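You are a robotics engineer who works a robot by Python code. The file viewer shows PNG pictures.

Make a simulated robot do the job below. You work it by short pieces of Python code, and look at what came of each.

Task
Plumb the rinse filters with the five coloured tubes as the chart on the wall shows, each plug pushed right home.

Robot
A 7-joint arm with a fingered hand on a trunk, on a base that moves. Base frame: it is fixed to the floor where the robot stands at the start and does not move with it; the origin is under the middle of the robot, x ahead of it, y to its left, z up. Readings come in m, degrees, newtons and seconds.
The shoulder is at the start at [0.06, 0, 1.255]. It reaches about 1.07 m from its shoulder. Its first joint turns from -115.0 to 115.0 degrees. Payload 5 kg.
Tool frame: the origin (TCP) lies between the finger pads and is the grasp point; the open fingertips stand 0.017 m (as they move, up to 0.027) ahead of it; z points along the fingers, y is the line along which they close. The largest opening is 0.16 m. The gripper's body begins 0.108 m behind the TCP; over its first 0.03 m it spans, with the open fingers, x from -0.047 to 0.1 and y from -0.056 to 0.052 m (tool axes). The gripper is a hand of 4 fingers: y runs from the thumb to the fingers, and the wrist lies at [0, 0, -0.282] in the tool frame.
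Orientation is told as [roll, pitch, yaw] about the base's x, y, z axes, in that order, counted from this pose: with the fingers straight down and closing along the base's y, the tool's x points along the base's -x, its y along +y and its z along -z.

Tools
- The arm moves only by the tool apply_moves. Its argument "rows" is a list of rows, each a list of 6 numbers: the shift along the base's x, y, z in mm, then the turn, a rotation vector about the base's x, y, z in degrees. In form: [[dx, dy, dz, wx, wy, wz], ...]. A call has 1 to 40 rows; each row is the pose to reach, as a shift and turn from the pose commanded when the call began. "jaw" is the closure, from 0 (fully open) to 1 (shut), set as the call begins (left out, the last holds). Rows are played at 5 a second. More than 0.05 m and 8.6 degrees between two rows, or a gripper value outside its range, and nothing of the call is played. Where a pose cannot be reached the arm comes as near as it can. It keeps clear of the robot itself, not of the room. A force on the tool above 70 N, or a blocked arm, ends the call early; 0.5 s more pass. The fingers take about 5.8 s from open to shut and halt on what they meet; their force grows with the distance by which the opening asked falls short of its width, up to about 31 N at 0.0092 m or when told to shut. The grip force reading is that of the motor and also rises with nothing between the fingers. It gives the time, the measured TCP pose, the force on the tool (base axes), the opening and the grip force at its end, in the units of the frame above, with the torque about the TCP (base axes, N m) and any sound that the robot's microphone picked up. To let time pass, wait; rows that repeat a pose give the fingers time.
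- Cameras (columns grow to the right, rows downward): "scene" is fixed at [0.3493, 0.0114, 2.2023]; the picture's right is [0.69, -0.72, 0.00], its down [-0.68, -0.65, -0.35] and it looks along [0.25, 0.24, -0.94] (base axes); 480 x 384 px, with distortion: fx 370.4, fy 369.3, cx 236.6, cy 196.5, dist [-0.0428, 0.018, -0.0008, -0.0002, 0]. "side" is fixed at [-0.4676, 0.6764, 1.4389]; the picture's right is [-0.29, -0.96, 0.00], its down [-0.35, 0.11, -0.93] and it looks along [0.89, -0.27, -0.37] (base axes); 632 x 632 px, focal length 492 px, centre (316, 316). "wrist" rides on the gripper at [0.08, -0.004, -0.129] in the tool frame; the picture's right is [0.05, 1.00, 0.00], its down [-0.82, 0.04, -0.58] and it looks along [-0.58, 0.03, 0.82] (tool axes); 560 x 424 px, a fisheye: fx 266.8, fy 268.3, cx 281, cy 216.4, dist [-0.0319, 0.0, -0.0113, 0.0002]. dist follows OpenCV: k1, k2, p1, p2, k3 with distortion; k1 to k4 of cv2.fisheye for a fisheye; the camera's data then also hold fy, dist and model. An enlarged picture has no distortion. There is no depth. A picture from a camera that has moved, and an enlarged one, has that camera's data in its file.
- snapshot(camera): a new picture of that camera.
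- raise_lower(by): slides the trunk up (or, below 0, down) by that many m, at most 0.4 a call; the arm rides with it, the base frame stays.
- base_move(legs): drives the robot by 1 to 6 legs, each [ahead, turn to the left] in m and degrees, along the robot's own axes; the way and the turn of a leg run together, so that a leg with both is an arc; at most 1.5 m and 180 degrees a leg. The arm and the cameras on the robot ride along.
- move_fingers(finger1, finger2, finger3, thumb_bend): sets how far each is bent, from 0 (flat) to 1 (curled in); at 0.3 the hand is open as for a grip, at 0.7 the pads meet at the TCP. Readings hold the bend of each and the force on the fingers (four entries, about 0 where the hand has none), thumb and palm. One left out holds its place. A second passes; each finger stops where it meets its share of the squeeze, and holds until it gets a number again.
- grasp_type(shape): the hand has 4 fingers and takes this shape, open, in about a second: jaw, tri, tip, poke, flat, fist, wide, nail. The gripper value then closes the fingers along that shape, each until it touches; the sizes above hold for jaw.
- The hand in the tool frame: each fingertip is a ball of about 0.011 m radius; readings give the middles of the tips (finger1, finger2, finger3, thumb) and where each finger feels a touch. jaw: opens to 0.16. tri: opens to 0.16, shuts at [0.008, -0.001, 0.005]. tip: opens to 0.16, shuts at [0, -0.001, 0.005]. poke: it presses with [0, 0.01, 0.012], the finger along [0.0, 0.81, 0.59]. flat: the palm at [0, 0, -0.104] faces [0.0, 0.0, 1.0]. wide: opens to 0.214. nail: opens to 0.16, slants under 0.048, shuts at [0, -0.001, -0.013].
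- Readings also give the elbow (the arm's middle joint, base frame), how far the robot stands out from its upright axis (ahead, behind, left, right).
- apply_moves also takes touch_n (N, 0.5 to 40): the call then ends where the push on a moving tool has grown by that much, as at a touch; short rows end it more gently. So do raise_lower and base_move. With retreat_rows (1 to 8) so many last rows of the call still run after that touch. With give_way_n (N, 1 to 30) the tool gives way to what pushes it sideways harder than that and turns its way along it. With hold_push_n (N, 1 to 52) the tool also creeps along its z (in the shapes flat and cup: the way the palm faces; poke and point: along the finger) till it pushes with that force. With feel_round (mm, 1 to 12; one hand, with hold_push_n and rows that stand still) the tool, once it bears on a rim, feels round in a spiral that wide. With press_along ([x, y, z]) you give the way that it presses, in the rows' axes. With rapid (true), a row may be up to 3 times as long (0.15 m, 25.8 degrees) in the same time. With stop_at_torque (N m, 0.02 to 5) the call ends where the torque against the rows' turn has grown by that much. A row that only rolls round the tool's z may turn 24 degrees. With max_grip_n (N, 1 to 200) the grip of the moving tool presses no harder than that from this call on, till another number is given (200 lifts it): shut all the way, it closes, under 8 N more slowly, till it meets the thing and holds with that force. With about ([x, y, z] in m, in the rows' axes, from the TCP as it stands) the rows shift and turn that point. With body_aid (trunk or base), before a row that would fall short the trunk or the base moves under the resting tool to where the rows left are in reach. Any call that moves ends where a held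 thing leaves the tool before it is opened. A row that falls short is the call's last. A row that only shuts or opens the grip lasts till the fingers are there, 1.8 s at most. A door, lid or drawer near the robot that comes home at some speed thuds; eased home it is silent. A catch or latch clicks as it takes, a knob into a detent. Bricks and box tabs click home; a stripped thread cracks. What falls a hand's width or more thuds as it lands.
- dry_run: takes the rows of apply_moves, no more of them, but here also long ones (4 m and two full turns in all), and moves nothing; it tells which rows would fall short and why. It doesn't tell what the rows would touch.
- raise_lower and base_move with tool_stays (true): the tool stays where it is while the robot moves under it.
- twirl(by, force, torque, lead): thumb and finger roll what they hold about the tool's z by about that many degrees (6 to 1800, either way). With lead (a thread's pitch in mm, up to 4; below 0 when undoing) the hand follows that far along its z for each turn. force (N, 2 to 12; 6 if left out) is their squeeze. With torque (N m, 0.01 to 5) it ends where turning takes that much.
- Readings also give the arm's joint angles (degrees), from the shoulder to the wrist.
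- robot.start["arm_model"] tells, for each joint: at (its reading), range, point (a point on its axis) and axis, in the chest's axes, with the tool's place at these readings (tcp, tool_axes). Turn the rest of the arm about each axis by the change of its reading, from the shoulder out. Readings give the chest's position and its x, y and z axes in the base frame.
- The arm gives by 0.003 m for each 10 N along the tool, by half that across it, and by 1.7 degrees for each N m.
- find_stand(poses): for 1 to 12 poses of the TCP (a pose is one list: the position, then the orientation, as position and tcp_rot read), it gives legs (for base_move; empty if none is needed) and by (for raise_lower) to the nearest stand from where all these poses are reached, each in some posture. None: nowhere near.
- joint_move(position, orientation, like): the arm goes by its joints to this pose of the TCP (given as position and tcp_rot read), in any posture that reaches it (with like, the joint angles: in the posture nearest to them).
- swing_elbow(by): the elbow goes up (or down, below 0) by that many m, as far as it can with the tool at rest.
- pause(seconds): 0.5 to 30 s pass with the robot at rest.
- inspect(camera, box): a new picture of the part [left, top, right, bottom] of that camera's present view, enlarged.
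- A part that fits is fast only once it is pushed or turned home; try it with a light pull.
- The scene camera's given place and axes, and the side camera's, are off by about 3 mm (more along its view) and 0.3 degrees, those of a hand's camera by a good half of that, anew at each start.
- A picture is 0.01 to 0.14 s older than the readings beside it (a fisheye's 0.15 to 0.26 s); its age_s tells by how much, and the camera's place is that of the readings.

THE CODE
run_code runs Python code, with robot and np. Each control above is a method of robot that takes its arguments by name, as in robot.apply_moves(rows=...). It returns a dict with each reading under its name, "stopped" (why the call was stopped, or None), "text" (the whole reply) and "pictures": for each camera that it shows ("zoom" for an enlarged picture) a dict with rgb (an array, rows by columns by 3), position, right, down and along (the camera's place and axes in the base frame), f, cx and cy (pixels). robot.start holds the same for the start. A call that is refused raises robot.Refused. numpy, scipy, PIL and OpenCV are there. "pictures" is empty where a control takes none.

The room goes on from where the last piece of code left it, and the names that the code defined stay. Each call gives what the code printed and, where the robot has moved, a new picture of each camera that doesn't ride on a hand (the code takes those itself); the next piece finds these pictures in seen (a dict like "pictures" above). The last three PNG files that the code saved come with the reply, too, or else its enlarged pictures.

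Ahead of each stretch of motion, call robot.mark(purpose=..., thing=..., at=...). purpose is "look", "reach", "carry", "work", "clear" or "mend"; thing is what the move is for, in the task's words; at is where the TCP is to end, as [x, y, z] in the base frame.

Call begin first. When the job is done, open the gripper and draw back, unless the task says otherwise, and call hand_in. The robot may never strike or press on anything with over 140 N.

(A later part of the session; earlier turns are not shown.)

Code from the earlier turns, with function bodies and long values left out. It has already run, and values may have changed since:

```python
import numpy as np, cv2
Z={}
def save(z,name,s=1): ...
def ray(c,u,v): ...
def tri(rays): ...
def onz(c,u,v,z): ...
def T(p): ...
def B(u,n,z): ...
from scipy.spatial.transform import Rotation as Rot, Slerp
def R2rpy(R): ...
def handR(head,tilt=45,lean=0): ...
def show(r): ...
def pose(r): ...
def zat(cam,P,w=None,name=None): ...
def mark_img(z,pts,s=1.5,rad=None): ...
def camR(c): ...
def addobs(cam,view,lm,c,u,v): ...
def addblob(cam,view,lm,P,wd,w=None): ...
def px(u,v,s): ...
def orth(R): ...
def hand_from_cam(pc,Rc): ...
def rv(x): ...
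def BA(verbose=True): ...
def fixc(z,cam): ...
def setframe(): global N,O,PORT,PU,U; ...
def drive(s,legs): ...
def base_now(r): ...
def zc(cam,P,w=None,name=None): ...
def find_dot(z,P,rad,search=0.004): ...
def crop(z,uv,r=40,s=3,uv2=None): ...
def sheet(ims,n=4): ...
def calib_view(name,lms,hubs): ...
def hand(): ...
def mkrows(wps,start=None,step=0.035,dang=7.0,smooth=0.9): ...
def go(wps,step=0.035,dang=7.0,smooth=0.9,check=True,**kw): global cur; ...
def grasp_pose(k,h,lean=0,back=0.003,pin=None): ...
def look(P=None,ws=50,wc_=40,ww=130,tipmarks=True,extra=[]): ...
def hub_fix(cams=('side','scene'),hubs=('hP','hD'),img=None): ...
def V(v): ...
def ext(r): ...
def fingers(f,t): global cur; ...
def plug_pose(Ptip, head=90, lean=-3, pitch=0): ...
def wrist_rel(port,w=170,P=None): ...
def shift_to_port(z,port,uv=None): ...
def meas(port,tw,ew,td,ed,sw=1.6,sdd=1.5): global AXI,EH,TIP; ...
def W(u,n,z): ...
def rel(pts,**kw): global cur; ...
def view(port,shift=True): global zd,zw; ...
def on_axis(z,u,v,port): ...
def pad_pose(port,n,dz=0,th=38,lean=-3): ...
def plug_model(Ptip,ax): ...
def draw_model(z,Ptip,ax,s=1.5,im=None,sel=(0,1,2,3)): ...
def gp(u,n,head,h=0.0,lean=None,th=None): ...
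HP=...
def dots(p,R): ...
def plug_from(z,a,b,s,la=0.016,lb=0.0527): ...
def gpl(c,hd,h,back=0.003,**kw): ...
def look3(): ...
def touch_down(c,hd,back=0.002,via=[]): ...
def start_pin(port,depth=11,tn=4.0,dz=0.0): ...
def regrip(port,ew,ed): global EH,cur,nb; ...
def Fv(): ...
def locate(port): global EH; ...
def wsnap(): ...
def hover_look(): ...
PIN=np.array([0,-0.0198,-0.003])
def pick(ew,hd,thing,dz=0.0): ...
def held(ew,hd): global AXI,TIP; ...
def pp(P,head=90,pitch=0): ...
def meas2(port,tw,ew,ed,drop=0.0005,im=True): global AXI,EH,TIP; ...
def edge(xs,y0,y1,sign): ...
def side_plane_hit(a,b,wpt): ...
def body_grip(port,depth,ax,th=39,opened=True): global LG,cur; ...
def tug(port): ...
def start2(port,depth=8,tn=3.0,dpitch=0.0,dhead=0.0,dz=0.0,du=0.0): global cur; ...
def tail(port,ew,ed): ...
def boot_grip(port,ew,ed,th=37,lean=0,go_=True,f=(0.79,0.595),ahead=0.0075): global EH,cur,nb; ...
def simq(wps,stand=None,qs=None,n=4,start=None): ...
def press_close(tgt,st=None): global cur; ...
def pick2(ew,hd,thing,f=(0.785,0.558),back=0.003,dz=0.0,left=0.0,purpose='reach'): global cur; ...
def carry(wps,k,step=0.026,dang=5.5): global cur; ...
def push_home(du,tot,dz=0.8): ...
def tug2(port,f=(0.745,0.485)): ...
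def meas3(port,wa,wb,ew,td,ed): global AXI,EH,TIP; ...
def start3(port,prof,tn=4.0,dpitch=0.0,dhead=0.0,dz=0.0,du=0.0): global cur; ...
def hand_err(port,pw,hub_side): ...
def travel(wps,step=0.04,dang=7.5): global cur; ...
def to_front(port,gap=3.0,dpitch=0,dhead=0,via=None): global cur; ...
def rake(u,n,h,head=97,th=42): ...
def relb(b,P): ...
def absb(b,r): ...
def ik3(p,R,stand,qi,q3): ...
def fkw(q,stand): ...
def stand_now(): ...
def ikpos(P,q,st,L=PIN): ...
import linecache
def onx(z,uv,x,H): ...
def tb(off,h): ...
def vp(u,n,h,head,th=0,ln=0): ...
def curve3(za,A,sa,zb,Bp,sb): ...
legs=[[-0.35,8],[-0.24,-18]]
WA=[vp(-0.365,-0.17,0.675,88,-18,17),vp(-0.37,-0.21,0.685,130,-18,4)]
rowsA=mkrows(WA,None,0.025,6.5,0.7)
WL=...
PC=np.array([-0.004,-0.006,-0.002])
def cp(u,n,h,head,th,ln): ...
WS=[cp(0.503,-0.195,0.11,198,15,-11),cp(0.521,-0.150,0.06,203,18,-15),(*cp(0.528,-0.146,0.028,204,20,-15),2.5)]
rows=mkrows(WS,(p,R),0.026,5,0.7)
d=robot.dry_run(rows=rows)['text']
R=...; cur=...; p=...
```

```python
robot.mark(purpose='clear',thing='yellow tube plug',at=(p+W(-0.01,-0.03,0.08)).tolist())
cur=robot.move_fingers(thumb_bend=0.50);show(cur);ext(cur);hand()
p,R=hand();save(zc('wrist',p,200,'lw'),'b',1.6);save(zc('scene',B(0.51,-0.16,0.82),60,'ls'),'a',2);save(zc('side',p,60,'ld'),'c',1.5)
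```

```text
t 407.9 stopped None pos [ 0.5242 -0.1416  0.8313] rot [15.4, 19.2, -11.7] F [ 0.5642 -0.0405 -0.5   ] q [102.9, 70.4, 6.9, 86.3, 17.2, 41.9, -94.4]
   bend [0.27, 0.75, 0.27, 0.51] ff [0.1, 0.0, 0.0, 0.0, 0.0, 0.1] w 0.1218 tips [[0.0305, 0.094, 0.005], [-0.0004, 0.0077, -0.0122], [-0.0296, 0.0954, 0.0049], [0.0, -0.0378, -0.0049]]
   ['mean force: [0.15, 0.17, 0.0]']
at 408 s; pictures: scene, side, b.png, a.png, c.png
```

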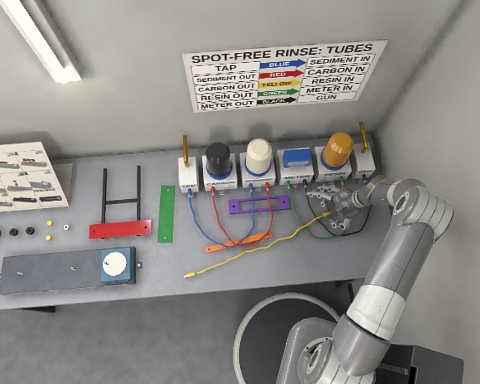

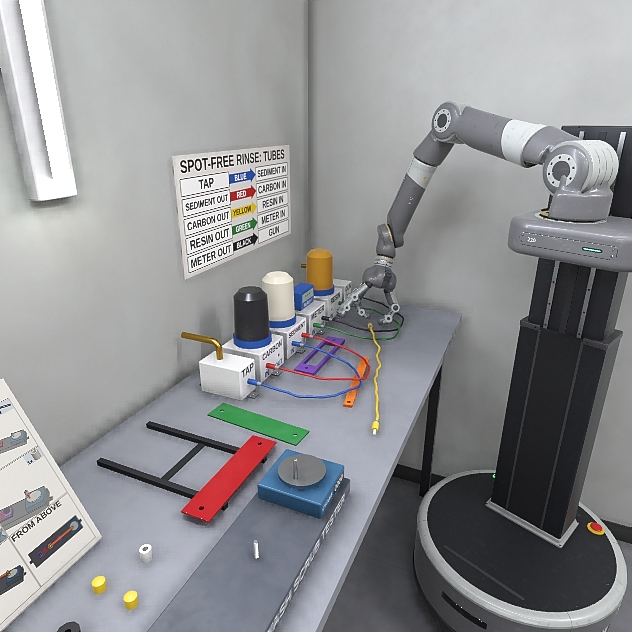

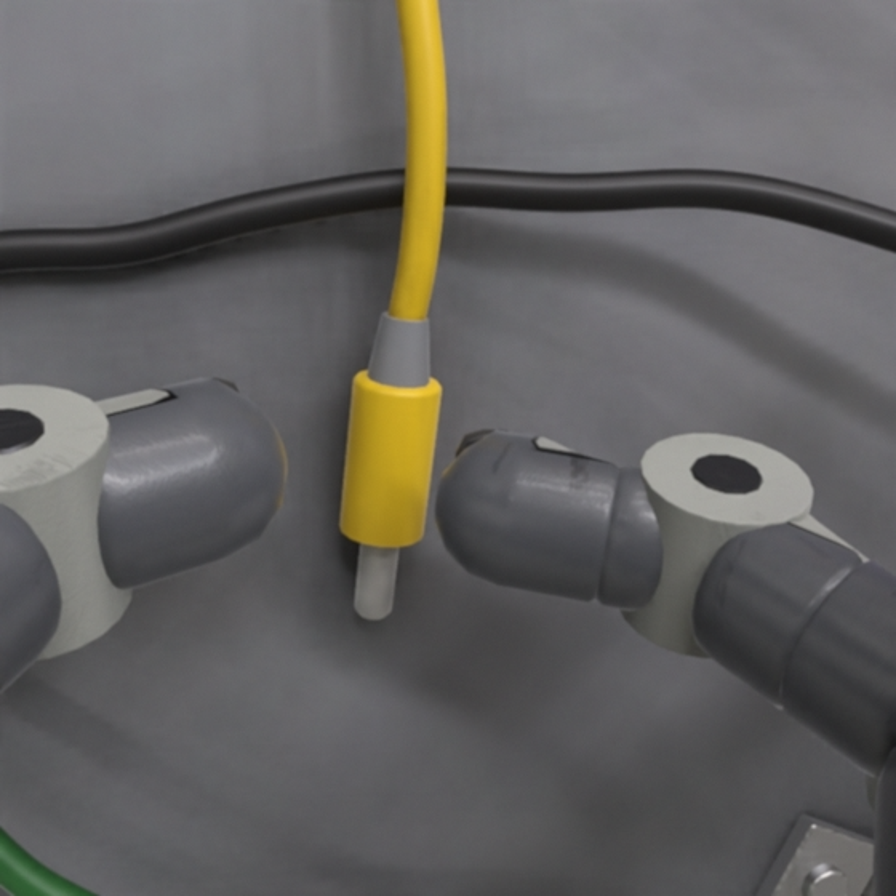

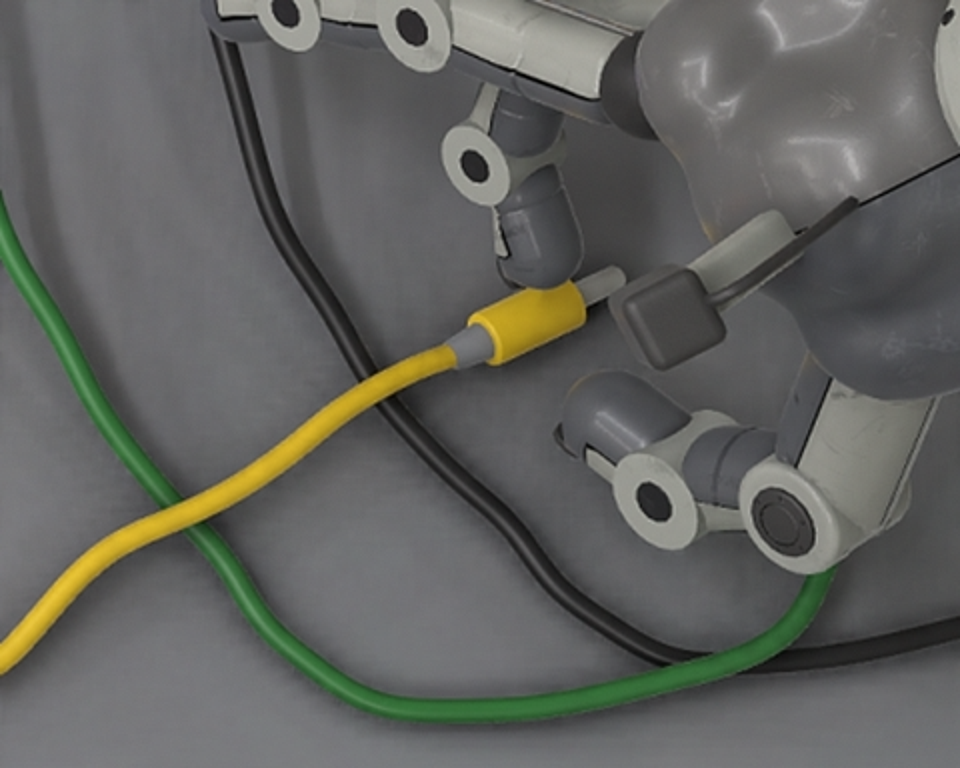

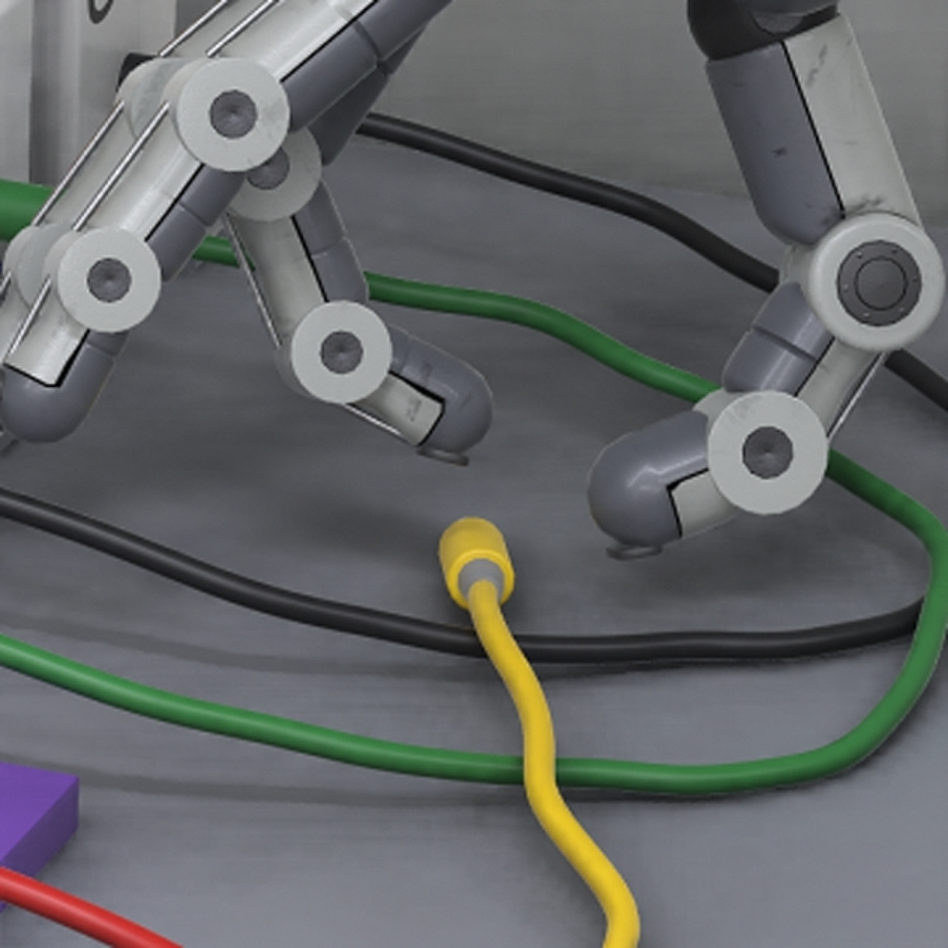

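```python
Pe,e1=tri([ray(Z['ls'],*px(450,356,2)),ray(Z['ld'],*px(481,589,1.5))]);print('boot',T(Pe),e1)
Pr,e1=tri([ray(Z['ls'],*px(485,342,2)),ray(Z['ld'],*px(481,579,1.5))]);print('rear',T(Pr),e1)
Pf,e1=tri([ray(Z['ls'],*px(572,299,2)),ray(Z['ld'],*px(472,548,1.5))]);print('front',T(Pf),e1)
d=V(Pf-Pe);print('head',np.degrees(np.arctan2(d[1],d[0])),'pitch',np.degrees(np.arcsin(d[2]/np.linalg.norm(d))),np.linalg.norm(d))
st=stand_now();print(st)
for w in [gp(0.523,-0.146,24,0.04),gp(0.523,-0.146,24,0.0),gp(0.54,-0.1,55,0.03),gp(0.543,-0.035,90,0.033)]:
    for q3 in (-15,0,15):
        q,e=ik3(*w,st,[80,60,q3,110,30,-30,100],q3);print(q.round(0),round(e,4))
print()
for w in [gp(0.07,-0.3,205,0.0),gp(0.12,-0.2,150,0.04),gp(0.158,-0.035,90,0.033)]:
    for q3 in (-15,0,15):
        q,e=ik3(*w,st,[50,60,q3,110,-30,-30,100],q3);print(q.round(0),round(e,4))
```

```text
boot [ 0.5078 -0.1509  0.8123] [np.float64(0.0003543014871494805), np.float64(0.00035430148714969543)]
rear [ 0.5177 -0.1476  0.8102] [np.float64(0.00019829968351062018), np.float64(0.00019829968351056814)]
front [ 0.5423 -0.1375  0.806 ] [np.float64(6.946628043705093e-05), np.float64(6.946628043719802e-05)]
head 21.219927550435965 pitch -9.587924612857277 0.03752811780613803
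(np.float64(0.4073188157856475), np.float64(-0.6802157547747076), np.float64(157.39450218433103), np.float64(1.3371))
[ 57.  66. -15. 113.  65. -27. 111.] 0.0
[ 72.  64.  -0. 113.  72. -41. 101.] 0.0
[ 87.  66.  15. 113.  74. -54.  95.] 0.0
[ 57.  72. -15. 109.  63. -27. 115.] 0.0
[ 72.  70.  -0. 109.  70. -42. 103.] 0.0
[ 87.  72.  15. 109.  72. -56.  96.] 0.0
[ 69.  68. -15. 112.  15. -36. 126.] 0.0
[ 83.  66.  -0. 112.  27. -39. 103.] 0.0
[ 98.  68.  15. 112.  37. -45.  83.] 0.0
[ 80.  70. -15.  98. -37. -38. 137.] 0.0
[ 93.  68.   0.  97. -35. -28. 117.] 0.0
[106.  70.  15.  97. -22. -20.  87.] 0.0

[ 36.  73. -15. 100. -80. -59. 118.] 0.0
[ 50.  72.  -0. 100. -99. -44. 118.] 0.0
[  63.   73.   15.  100. -124.  -31.  127.] 0.0
[ 41.  66. -15. 116. -38. -55. 121.] 0.0
[ 57.  64.   0. 116. -41. -42. 105.] 0.0
[ 72.  66.  15. 116. -38. -29.  84.] 0.0
[ 34.  69. -15. 101.  13. -26. 122.] 0.0
[ 47.  68.  -0. 101.  31. -30.  93.] 0.0
[ 61.  69.  15. 101.  43. -37.  73.] 0.0
at 408 s; pictures: none, as the robot has not moved
```

```python
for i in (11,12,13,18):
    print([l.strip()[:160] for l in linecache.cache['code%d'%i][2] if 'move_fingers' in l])
cY=T(Pe+(Pf-Pe)/np.linalg.norm(Pf-Pe)*0.0235);hY=22.0
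p,R=hand();qn=np.array(cur['joint angles'])
w2=(p+W(0,-0.012,0.04),R);wE=gpl(cY,hY,0.065,0.012,th=26)
qa,_=ik3(*w2,st,qn,qn[2]);qb,_=ik3(*wE,st,[72,64,0,113,72,-35,101],0);print(qa.round(0),qb.round(0))
Pa=w2[0]+R@PIN;Pb=wE[0]+wE[1]@PIN;wps=[(*w2,1.6)]
for t in np.linspace(0,1,11)[1:]:
    q=ikpos(Pa+(Pb-Pa)*t+np.sin(np.pi*t)*W(0,-0.02,0.02),qa+(qb-qa)*t,st);P_,R_,_=fkw(q,st);wps.append((P_,R_))
    pts=np.array([T(P_+R_@np.array(h)) for h in list(HP)+cur['fingertips']+[[0,0,-0.282]]]);print(q.round(0),'max u',pts[:,0].max().round(3),'max n',pts[:,1].max().round(3),'min z',pts[:,2].min().round(3))
rows=mkrows(wps,(p,R),0.04,7.9,0.6);d=robot.dry_run(rows=rows)['text'];print(len(rows),d[:100])
if d.startswith('every row'):
    robot.mark(purpose='reach',thing='yellow tube plug for RESIN IN',at=gpl(cY,hY,0,0.005,th=26)[0].tolist())
    cur=robot.apply_moves(rows=rows,max_grip_n=200);show(cur);ext(cur);hand();look3()
```

```text
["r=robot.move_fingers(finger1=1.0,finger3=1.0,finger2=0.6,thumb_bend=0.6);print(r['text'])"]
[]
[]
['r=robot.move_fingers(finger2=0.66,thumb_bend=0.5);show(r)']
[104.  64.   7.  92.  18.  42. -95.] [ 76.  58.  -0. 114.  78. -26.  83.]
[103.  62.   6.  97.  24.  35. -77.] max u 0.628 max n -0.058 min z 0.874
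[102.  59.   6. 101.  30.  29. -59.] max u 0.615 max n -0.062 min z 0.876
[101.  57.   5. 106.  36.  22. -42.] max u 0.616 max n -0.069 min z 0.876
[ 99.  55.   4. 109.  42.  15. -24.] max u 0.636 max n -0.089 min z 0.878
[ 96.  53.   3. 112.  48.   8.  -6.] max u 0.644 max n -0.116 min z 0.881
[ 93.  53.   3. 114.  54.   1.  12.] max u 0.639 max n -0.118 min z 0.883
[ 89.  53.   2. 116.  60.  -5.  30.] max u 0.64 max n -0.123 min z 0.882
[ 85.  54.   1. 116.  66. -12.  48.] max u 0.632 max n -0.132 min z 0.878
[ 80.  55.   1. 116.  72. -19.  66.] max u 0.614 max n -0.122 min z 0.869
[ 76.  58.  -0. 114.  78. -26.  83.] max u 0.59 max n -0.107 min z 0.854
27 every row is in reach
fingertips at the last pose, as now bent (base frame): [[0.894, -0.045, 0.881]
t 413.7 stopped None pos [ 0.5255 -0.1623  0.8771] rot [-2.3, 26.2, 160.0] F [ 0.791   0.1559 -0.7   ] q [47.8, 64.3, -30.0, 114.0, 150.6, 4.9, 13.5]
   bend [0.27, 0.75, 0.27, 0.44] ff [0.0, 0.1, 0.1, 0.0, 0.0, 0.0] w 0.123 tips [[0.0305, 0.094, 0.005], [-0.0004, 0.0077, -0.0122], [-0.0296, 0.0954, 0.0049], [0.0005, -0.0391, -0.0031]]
at 414 s; pictures: scene, side, a.png, b.png, c.png
```

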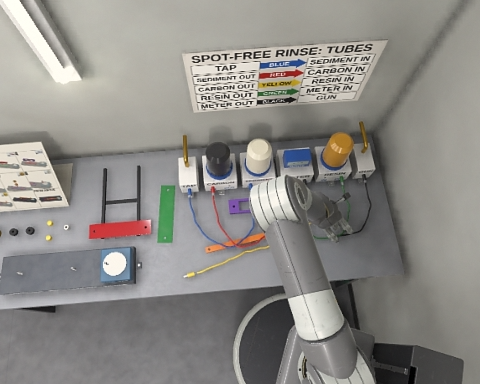

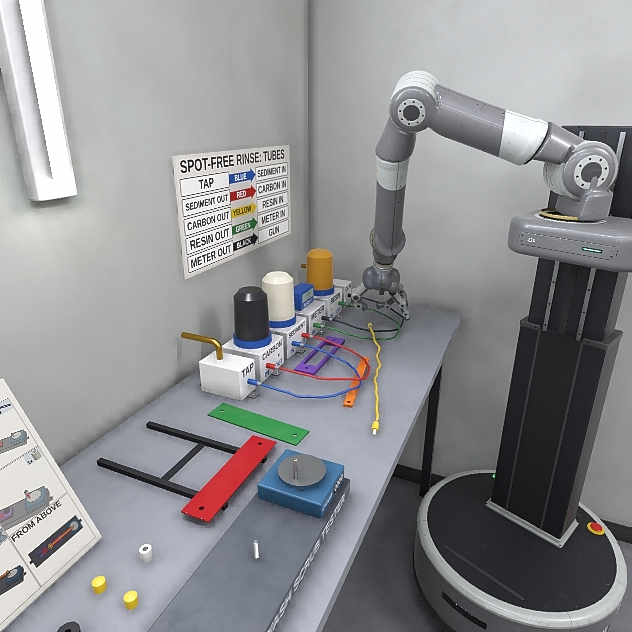

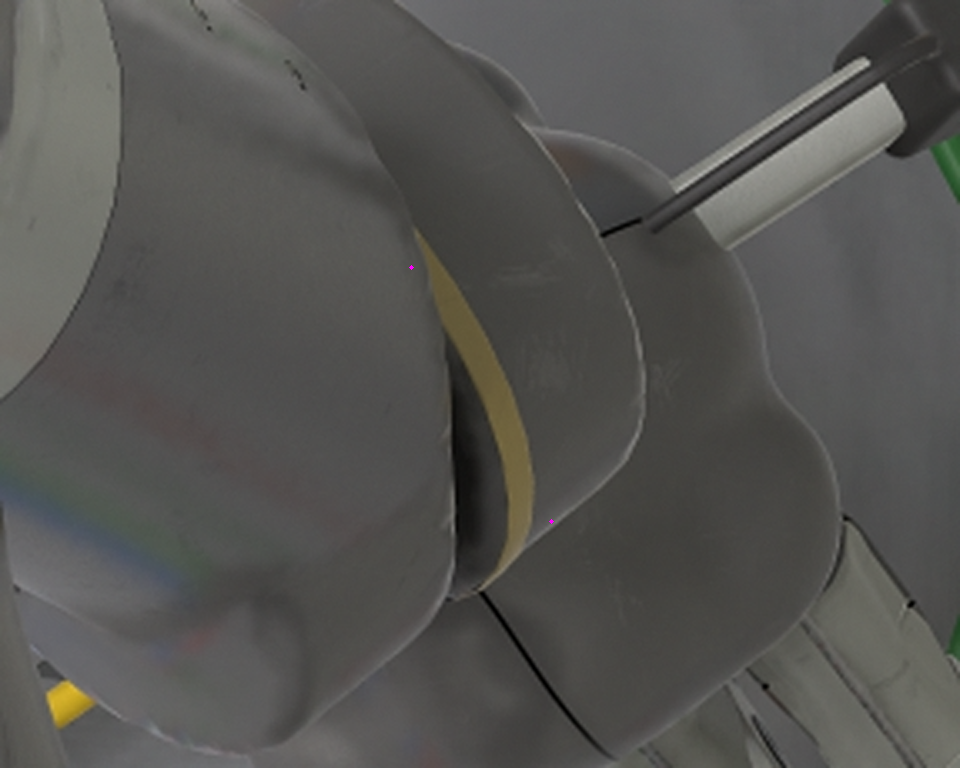

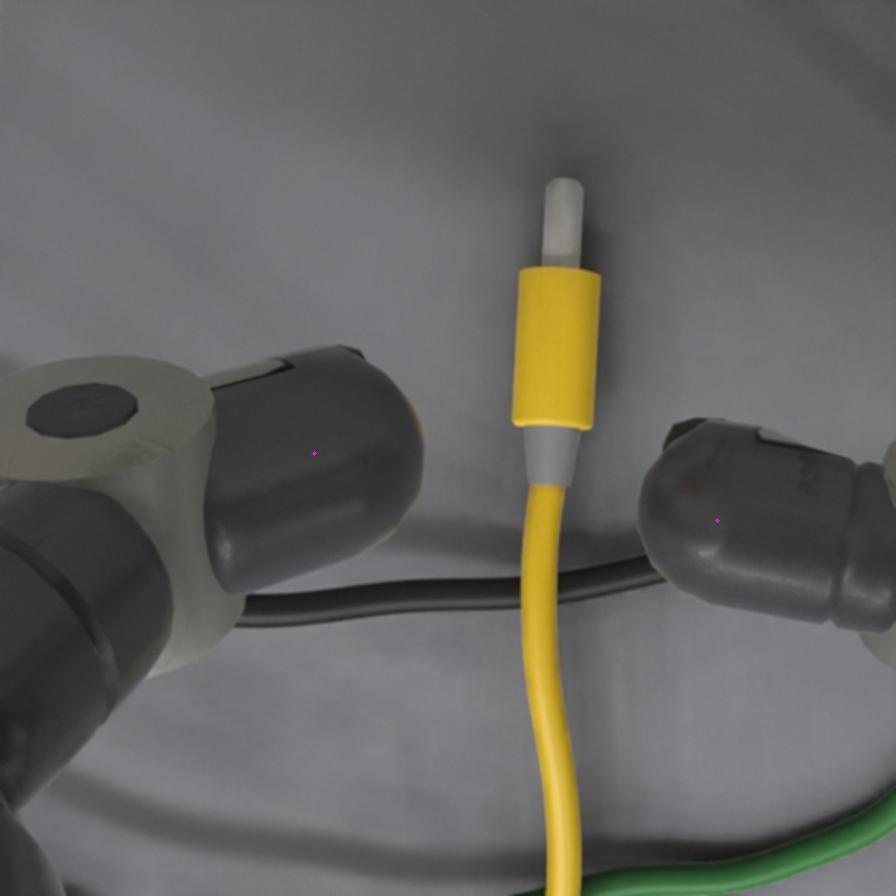

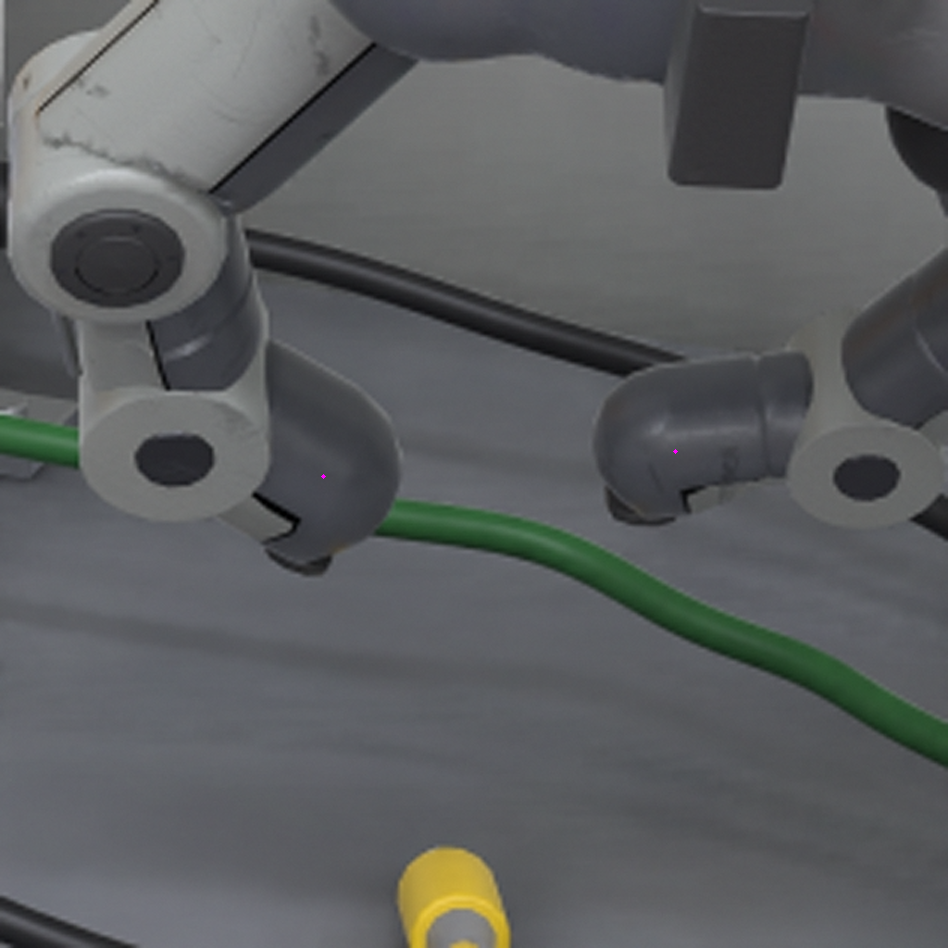

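```python
zA=Z['lw']
Pe2,e1=tri([ray(zA,*px(550,483,1.6)),ray(Z['ld'],*px(462,963,1.5))]);print('boot by wrist on z',T(onz(zA,*px(550,483,1.6),Pe[2])),'rear',T(onz(zA,*px(553,423,1.6),Pr[2])),'front',T(onz(zA,*px(560,274,1.6),Pf[2])),'tip',T(onz(zA,*px(565,183,1.6),0.8035)))
cur=robot.move_fingers(finger1=1.0,finger3=1.0,finger2=0.745,thumb_bend=0.495);show(cur);ext(cur)
st=stand_now();qn=np.array(cur['joint angles']);wH=gpl(cY,hY,0.034,0.006,th=26);qb,_=ik3(*wH,st,[70,64,-5,113,75,-24,90],-3);print(qb.round(0))
for t in np.linspace(0,1,7):
    P_,R_,_=fkw(qn+(qb-qn)*t,st);pts=np.array([T(P_+R_@np.array(h)) for h in list(HP)+cur['fingertips']]);print(T(P_+R_@PIN).round(3),'max n',pts[:,1].max().round(3),'min z',pts[:,2].min().round(3))
hand();look3()
```

```text
boot by wrist on z [ 0.5077 -0.1526  0.8123] rear [ 0.517  -0.1488  0.8102] front [ 0.5404 -0.1395  0.806 ] tip [ 0.5547 -0.1339  0.8035]
t 415.0 stopped None pos [ 0.5257 -0.1625  0.8769] rot [-2.2, 26.2, 160.1] F [ 0.3024  0.2619 -1.3   ] q [47.8, 64.3, -30.0, 114.0, 150.5, 4.9, 13.5]
   bend [0.53, 0.76, 0.53, 0.5] ff [0.0, 0.1, 0.0, 0.0, 0.0, 0.0] w 0.0855 tips [[0.0297, 0.0409, 0.0149], [0.0001, -0.0007, -0.0022], [-0.0299, 0.0412, 0.0148], [-0.0007, -0.0545, 0.004]]
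   ['mean force: [0.13, 0.1, -0.07]']
[ 74.  62.  -3. 111.  73. -24.  89.]
[ 0.519 -0.145  0.878] max n -0.105 min z 0.847
[ 0.516 -0.171  0.86 ] max n -0.128 min z 0.834
[ 0.517 -0.188  0.849] max n -0.142 min z 0.826
[ 0.52  -0.194  0.842] max n -0.147 min z 0.821
[ 0.523 -0.189  0.84 ] max n -0.143 min z 0.818
[ 0.525 -0.172  0.841] max n -0.129 min z 0.816
[ 0.524 -0.145  0.847] max n -0.104 min z 0.816
at 415 s; pictures: scene, side, a.png, b.png, c.png
```

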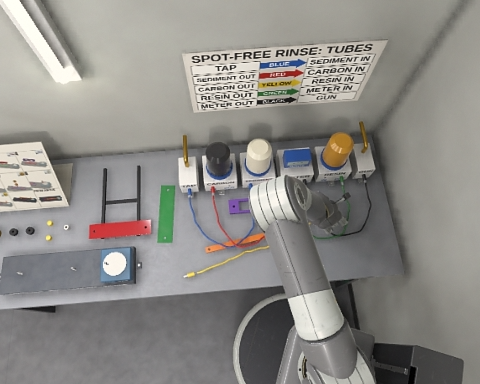

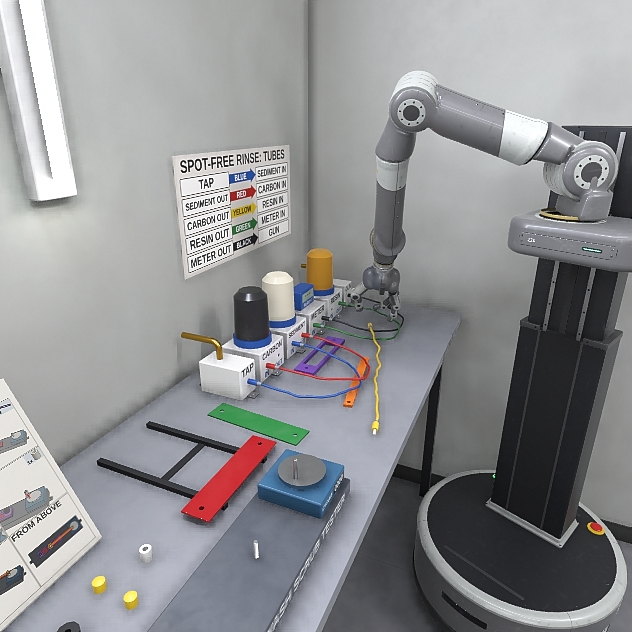

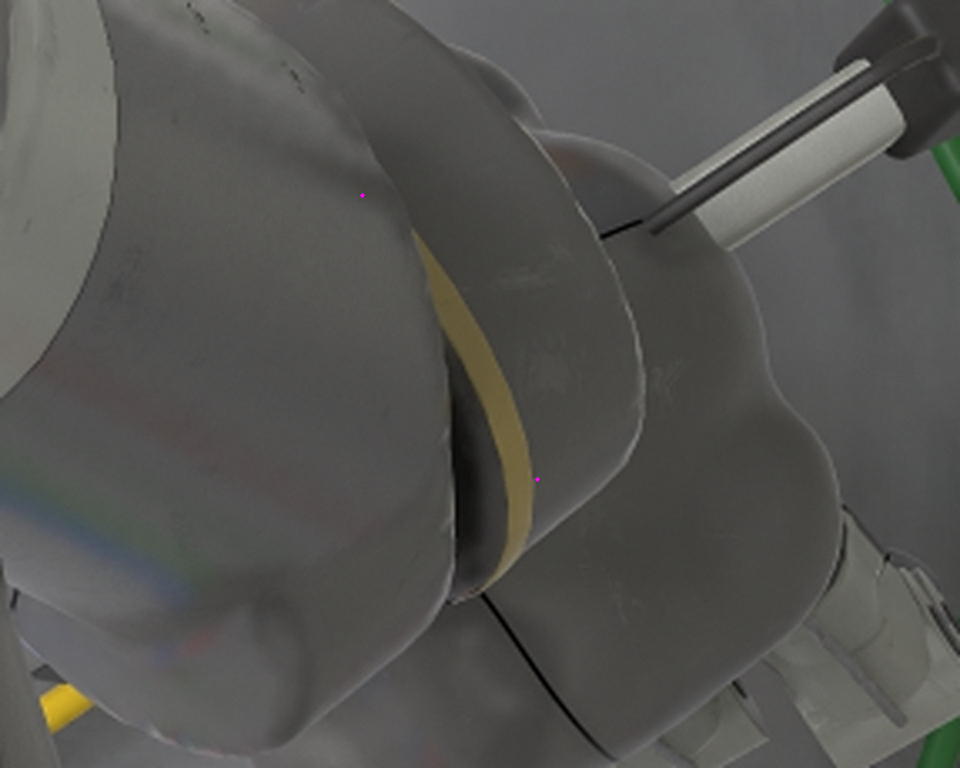

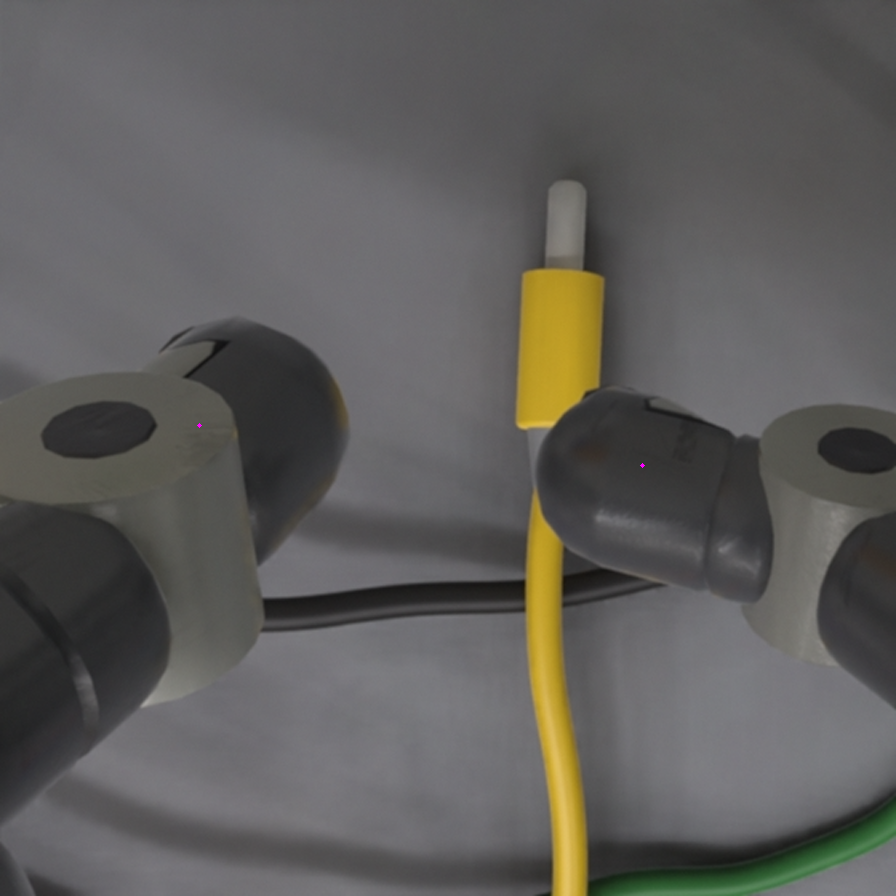

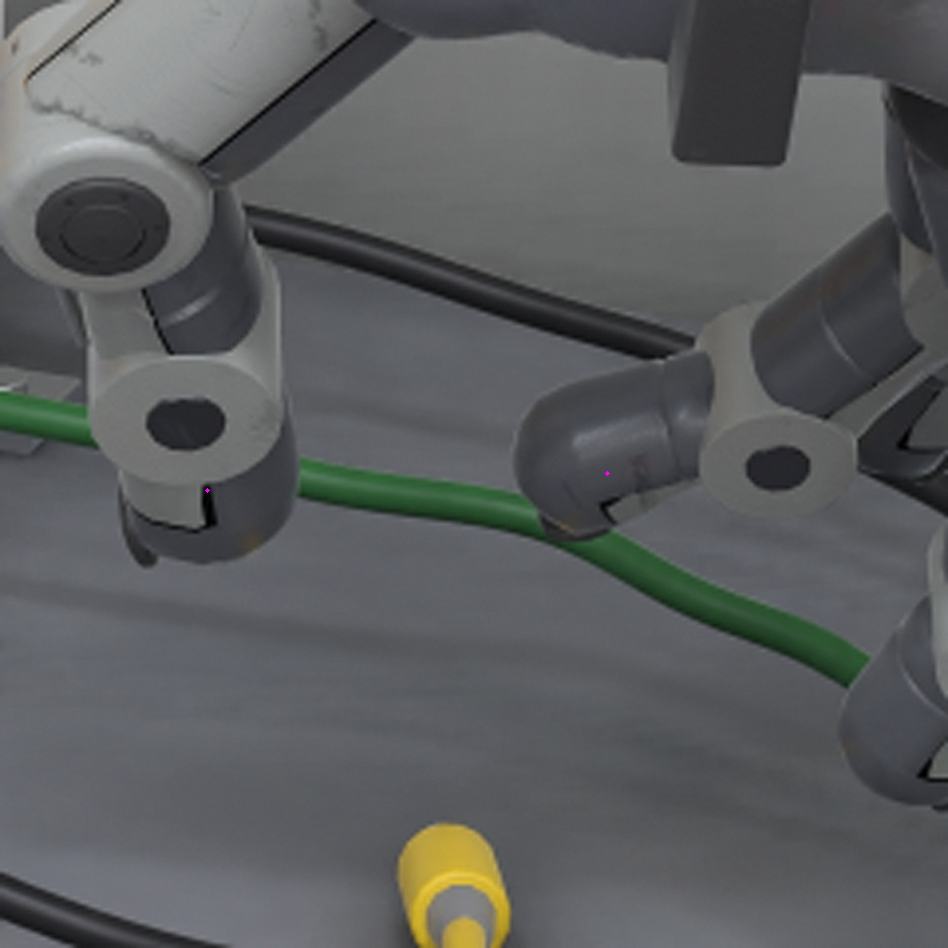

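```python
cur=robot.move_fingers(finger1=1.0,finger3=1.0);show(cur);ext(cur)
hand();look3()
```

```text
t 416.3 stopped None pos [ 0.5257 -0.1625  0.877 ] rot [-2.2, 26.2, 160.1] F [-0.4988 -0.0351  0.2   ] q [47.8, 64.3, -30.0, 114.0, 150.5, 4.9, 13.5]
   bend [0.81, 0.74, 0.81, 0.49] ff [0.1, 0.1, 0.0, 0.0, 0.0, 0.0] w 0.0359 tips [[0.0304, -0.0161, -0.0069], [-0.0004, 0.0016, 0.0008], [-0.0293, -0.0161, -0.0079], [0.0, -0.055, 0.0036]]
   ['mean force: [0.24, -0.07, 0.15]']
at 416 s; pictures: scene, side, a.png, b.png, c.png
```

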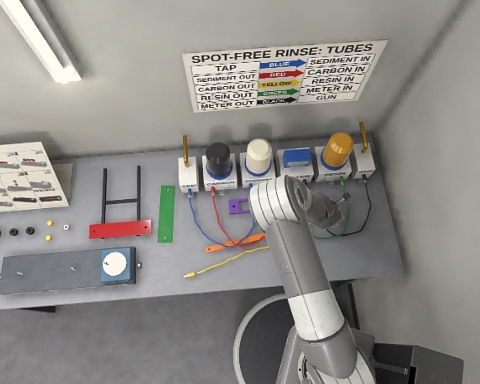

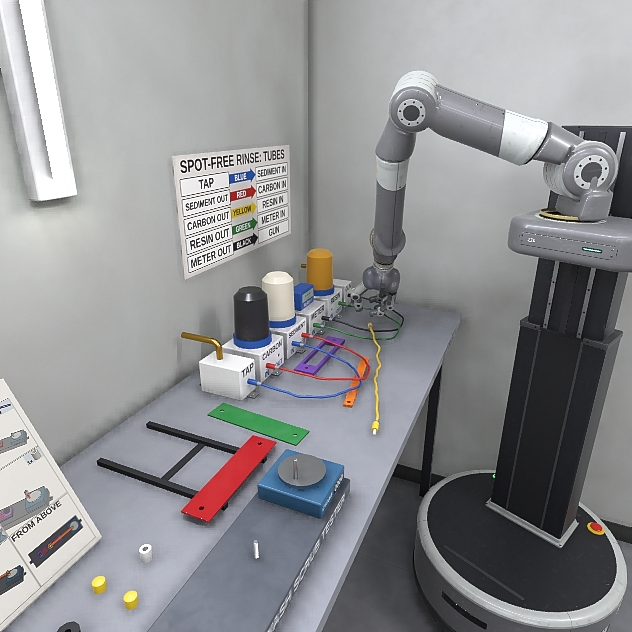

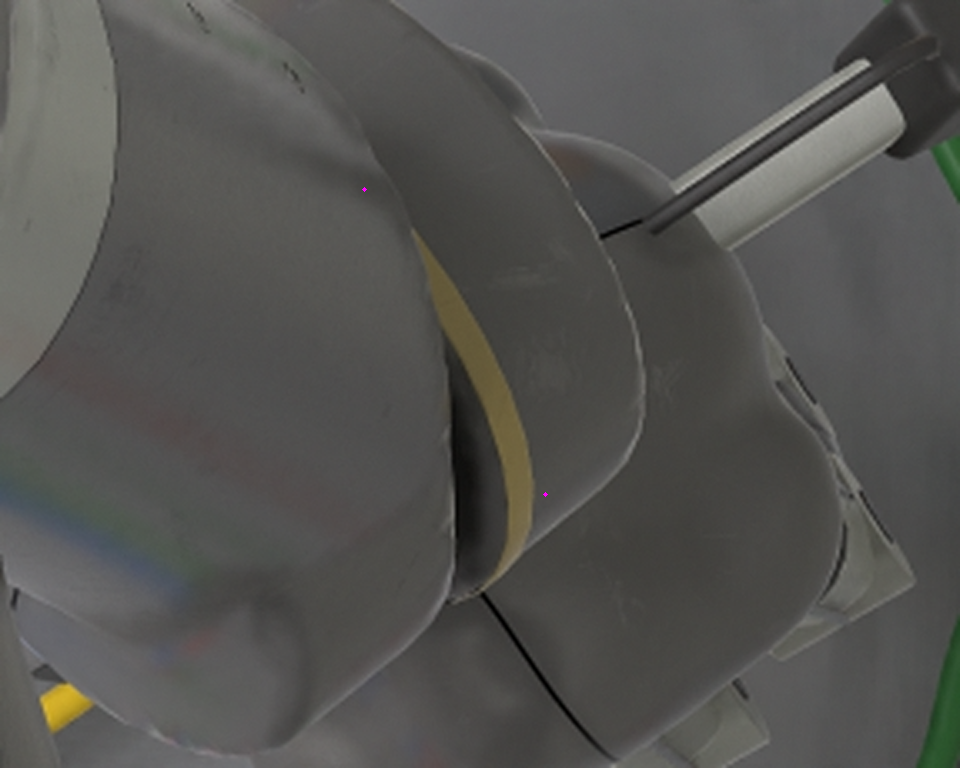

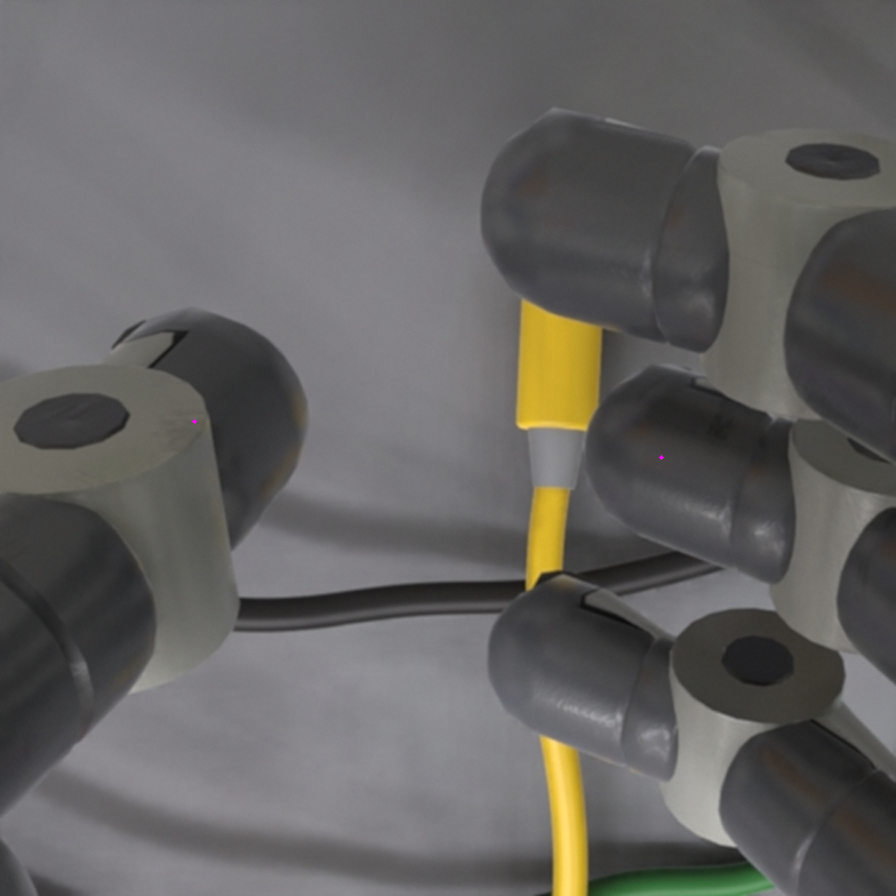

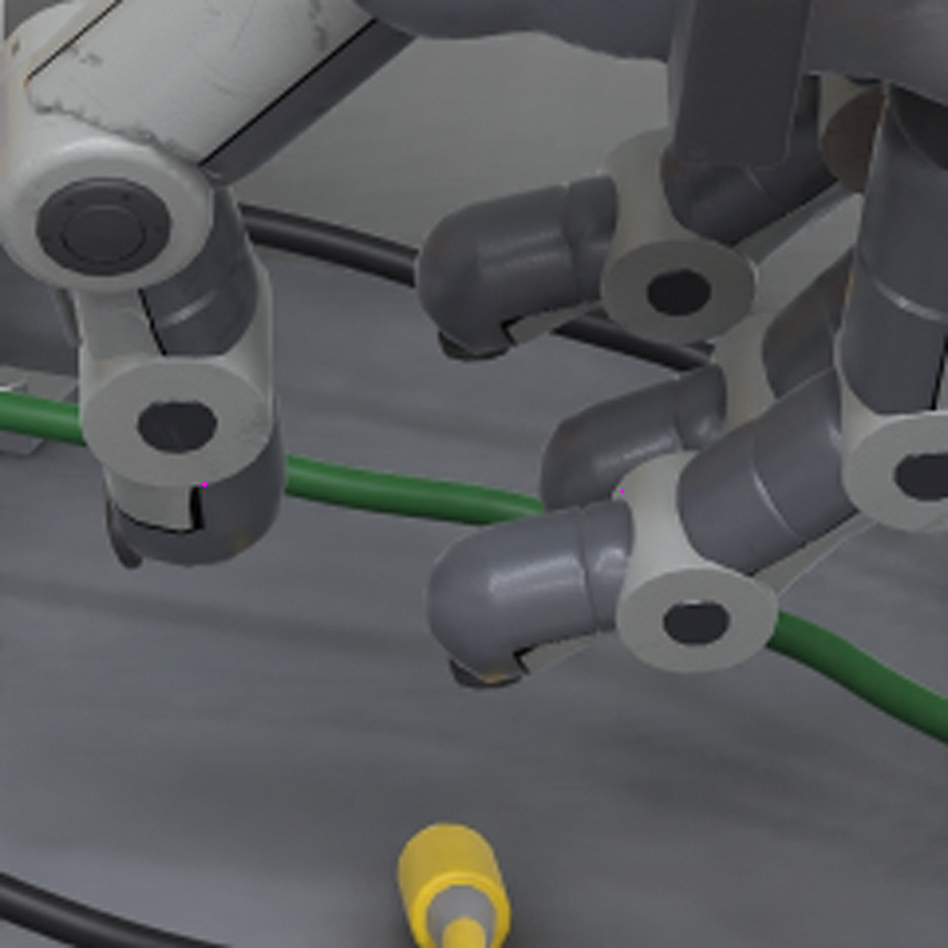

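```python
def rpy(R_): return Rot.from_matrix(R_@np.diag([-1,1,-1.])).as_euler('xyz',degrees=True)
print(rpy(hand()[1]),cur['tcp_rot'])
wH=gpl(cY,hY,0.04,0.006,th=26);qb,_=ik3(*wH,st,[70,64,-5,113,75,-24,90],-3)
if np.abs(rpy(hand()[1])-cur['tcp_rot']).max()<1:
    try:
        cur=robot.joint_move(position=wH[0].tolist(),orientation=rpy(wH[1]).tolist(),like=qb.round(1).tolist());show(cur);ext(cur)
    except robot.Refused as e: print('refused',e)
hand();look3()
```

```text
[ -2.0342  26.2465 160.1572] [-2.2, 26.2, 160.1]
t 419.1 stopped None pos [ 0.5314 -0.1627  0.8488] rot [-2.0, 25.9, 160.0] F [ 0.  0. -1.] q [71.4, 61.8, -5.4, 111.3, 74.2, -21.5, 88.6]
   bend [1.0, 0.74, 1.0, 0.4] ff [0.0, 0.0, 0.0, 0.0, 0.1, 0.1] w 0.05 tips [[0.0301, -0.025, -0.0536], [-0.0004, 0.0016, 0.0008], [-0.0304, -0.025, -0.0513], [0.0005, -0.0484, -0.0004]]
at 419 s; pictures: scene, side, a.png, b.png, c.png
```

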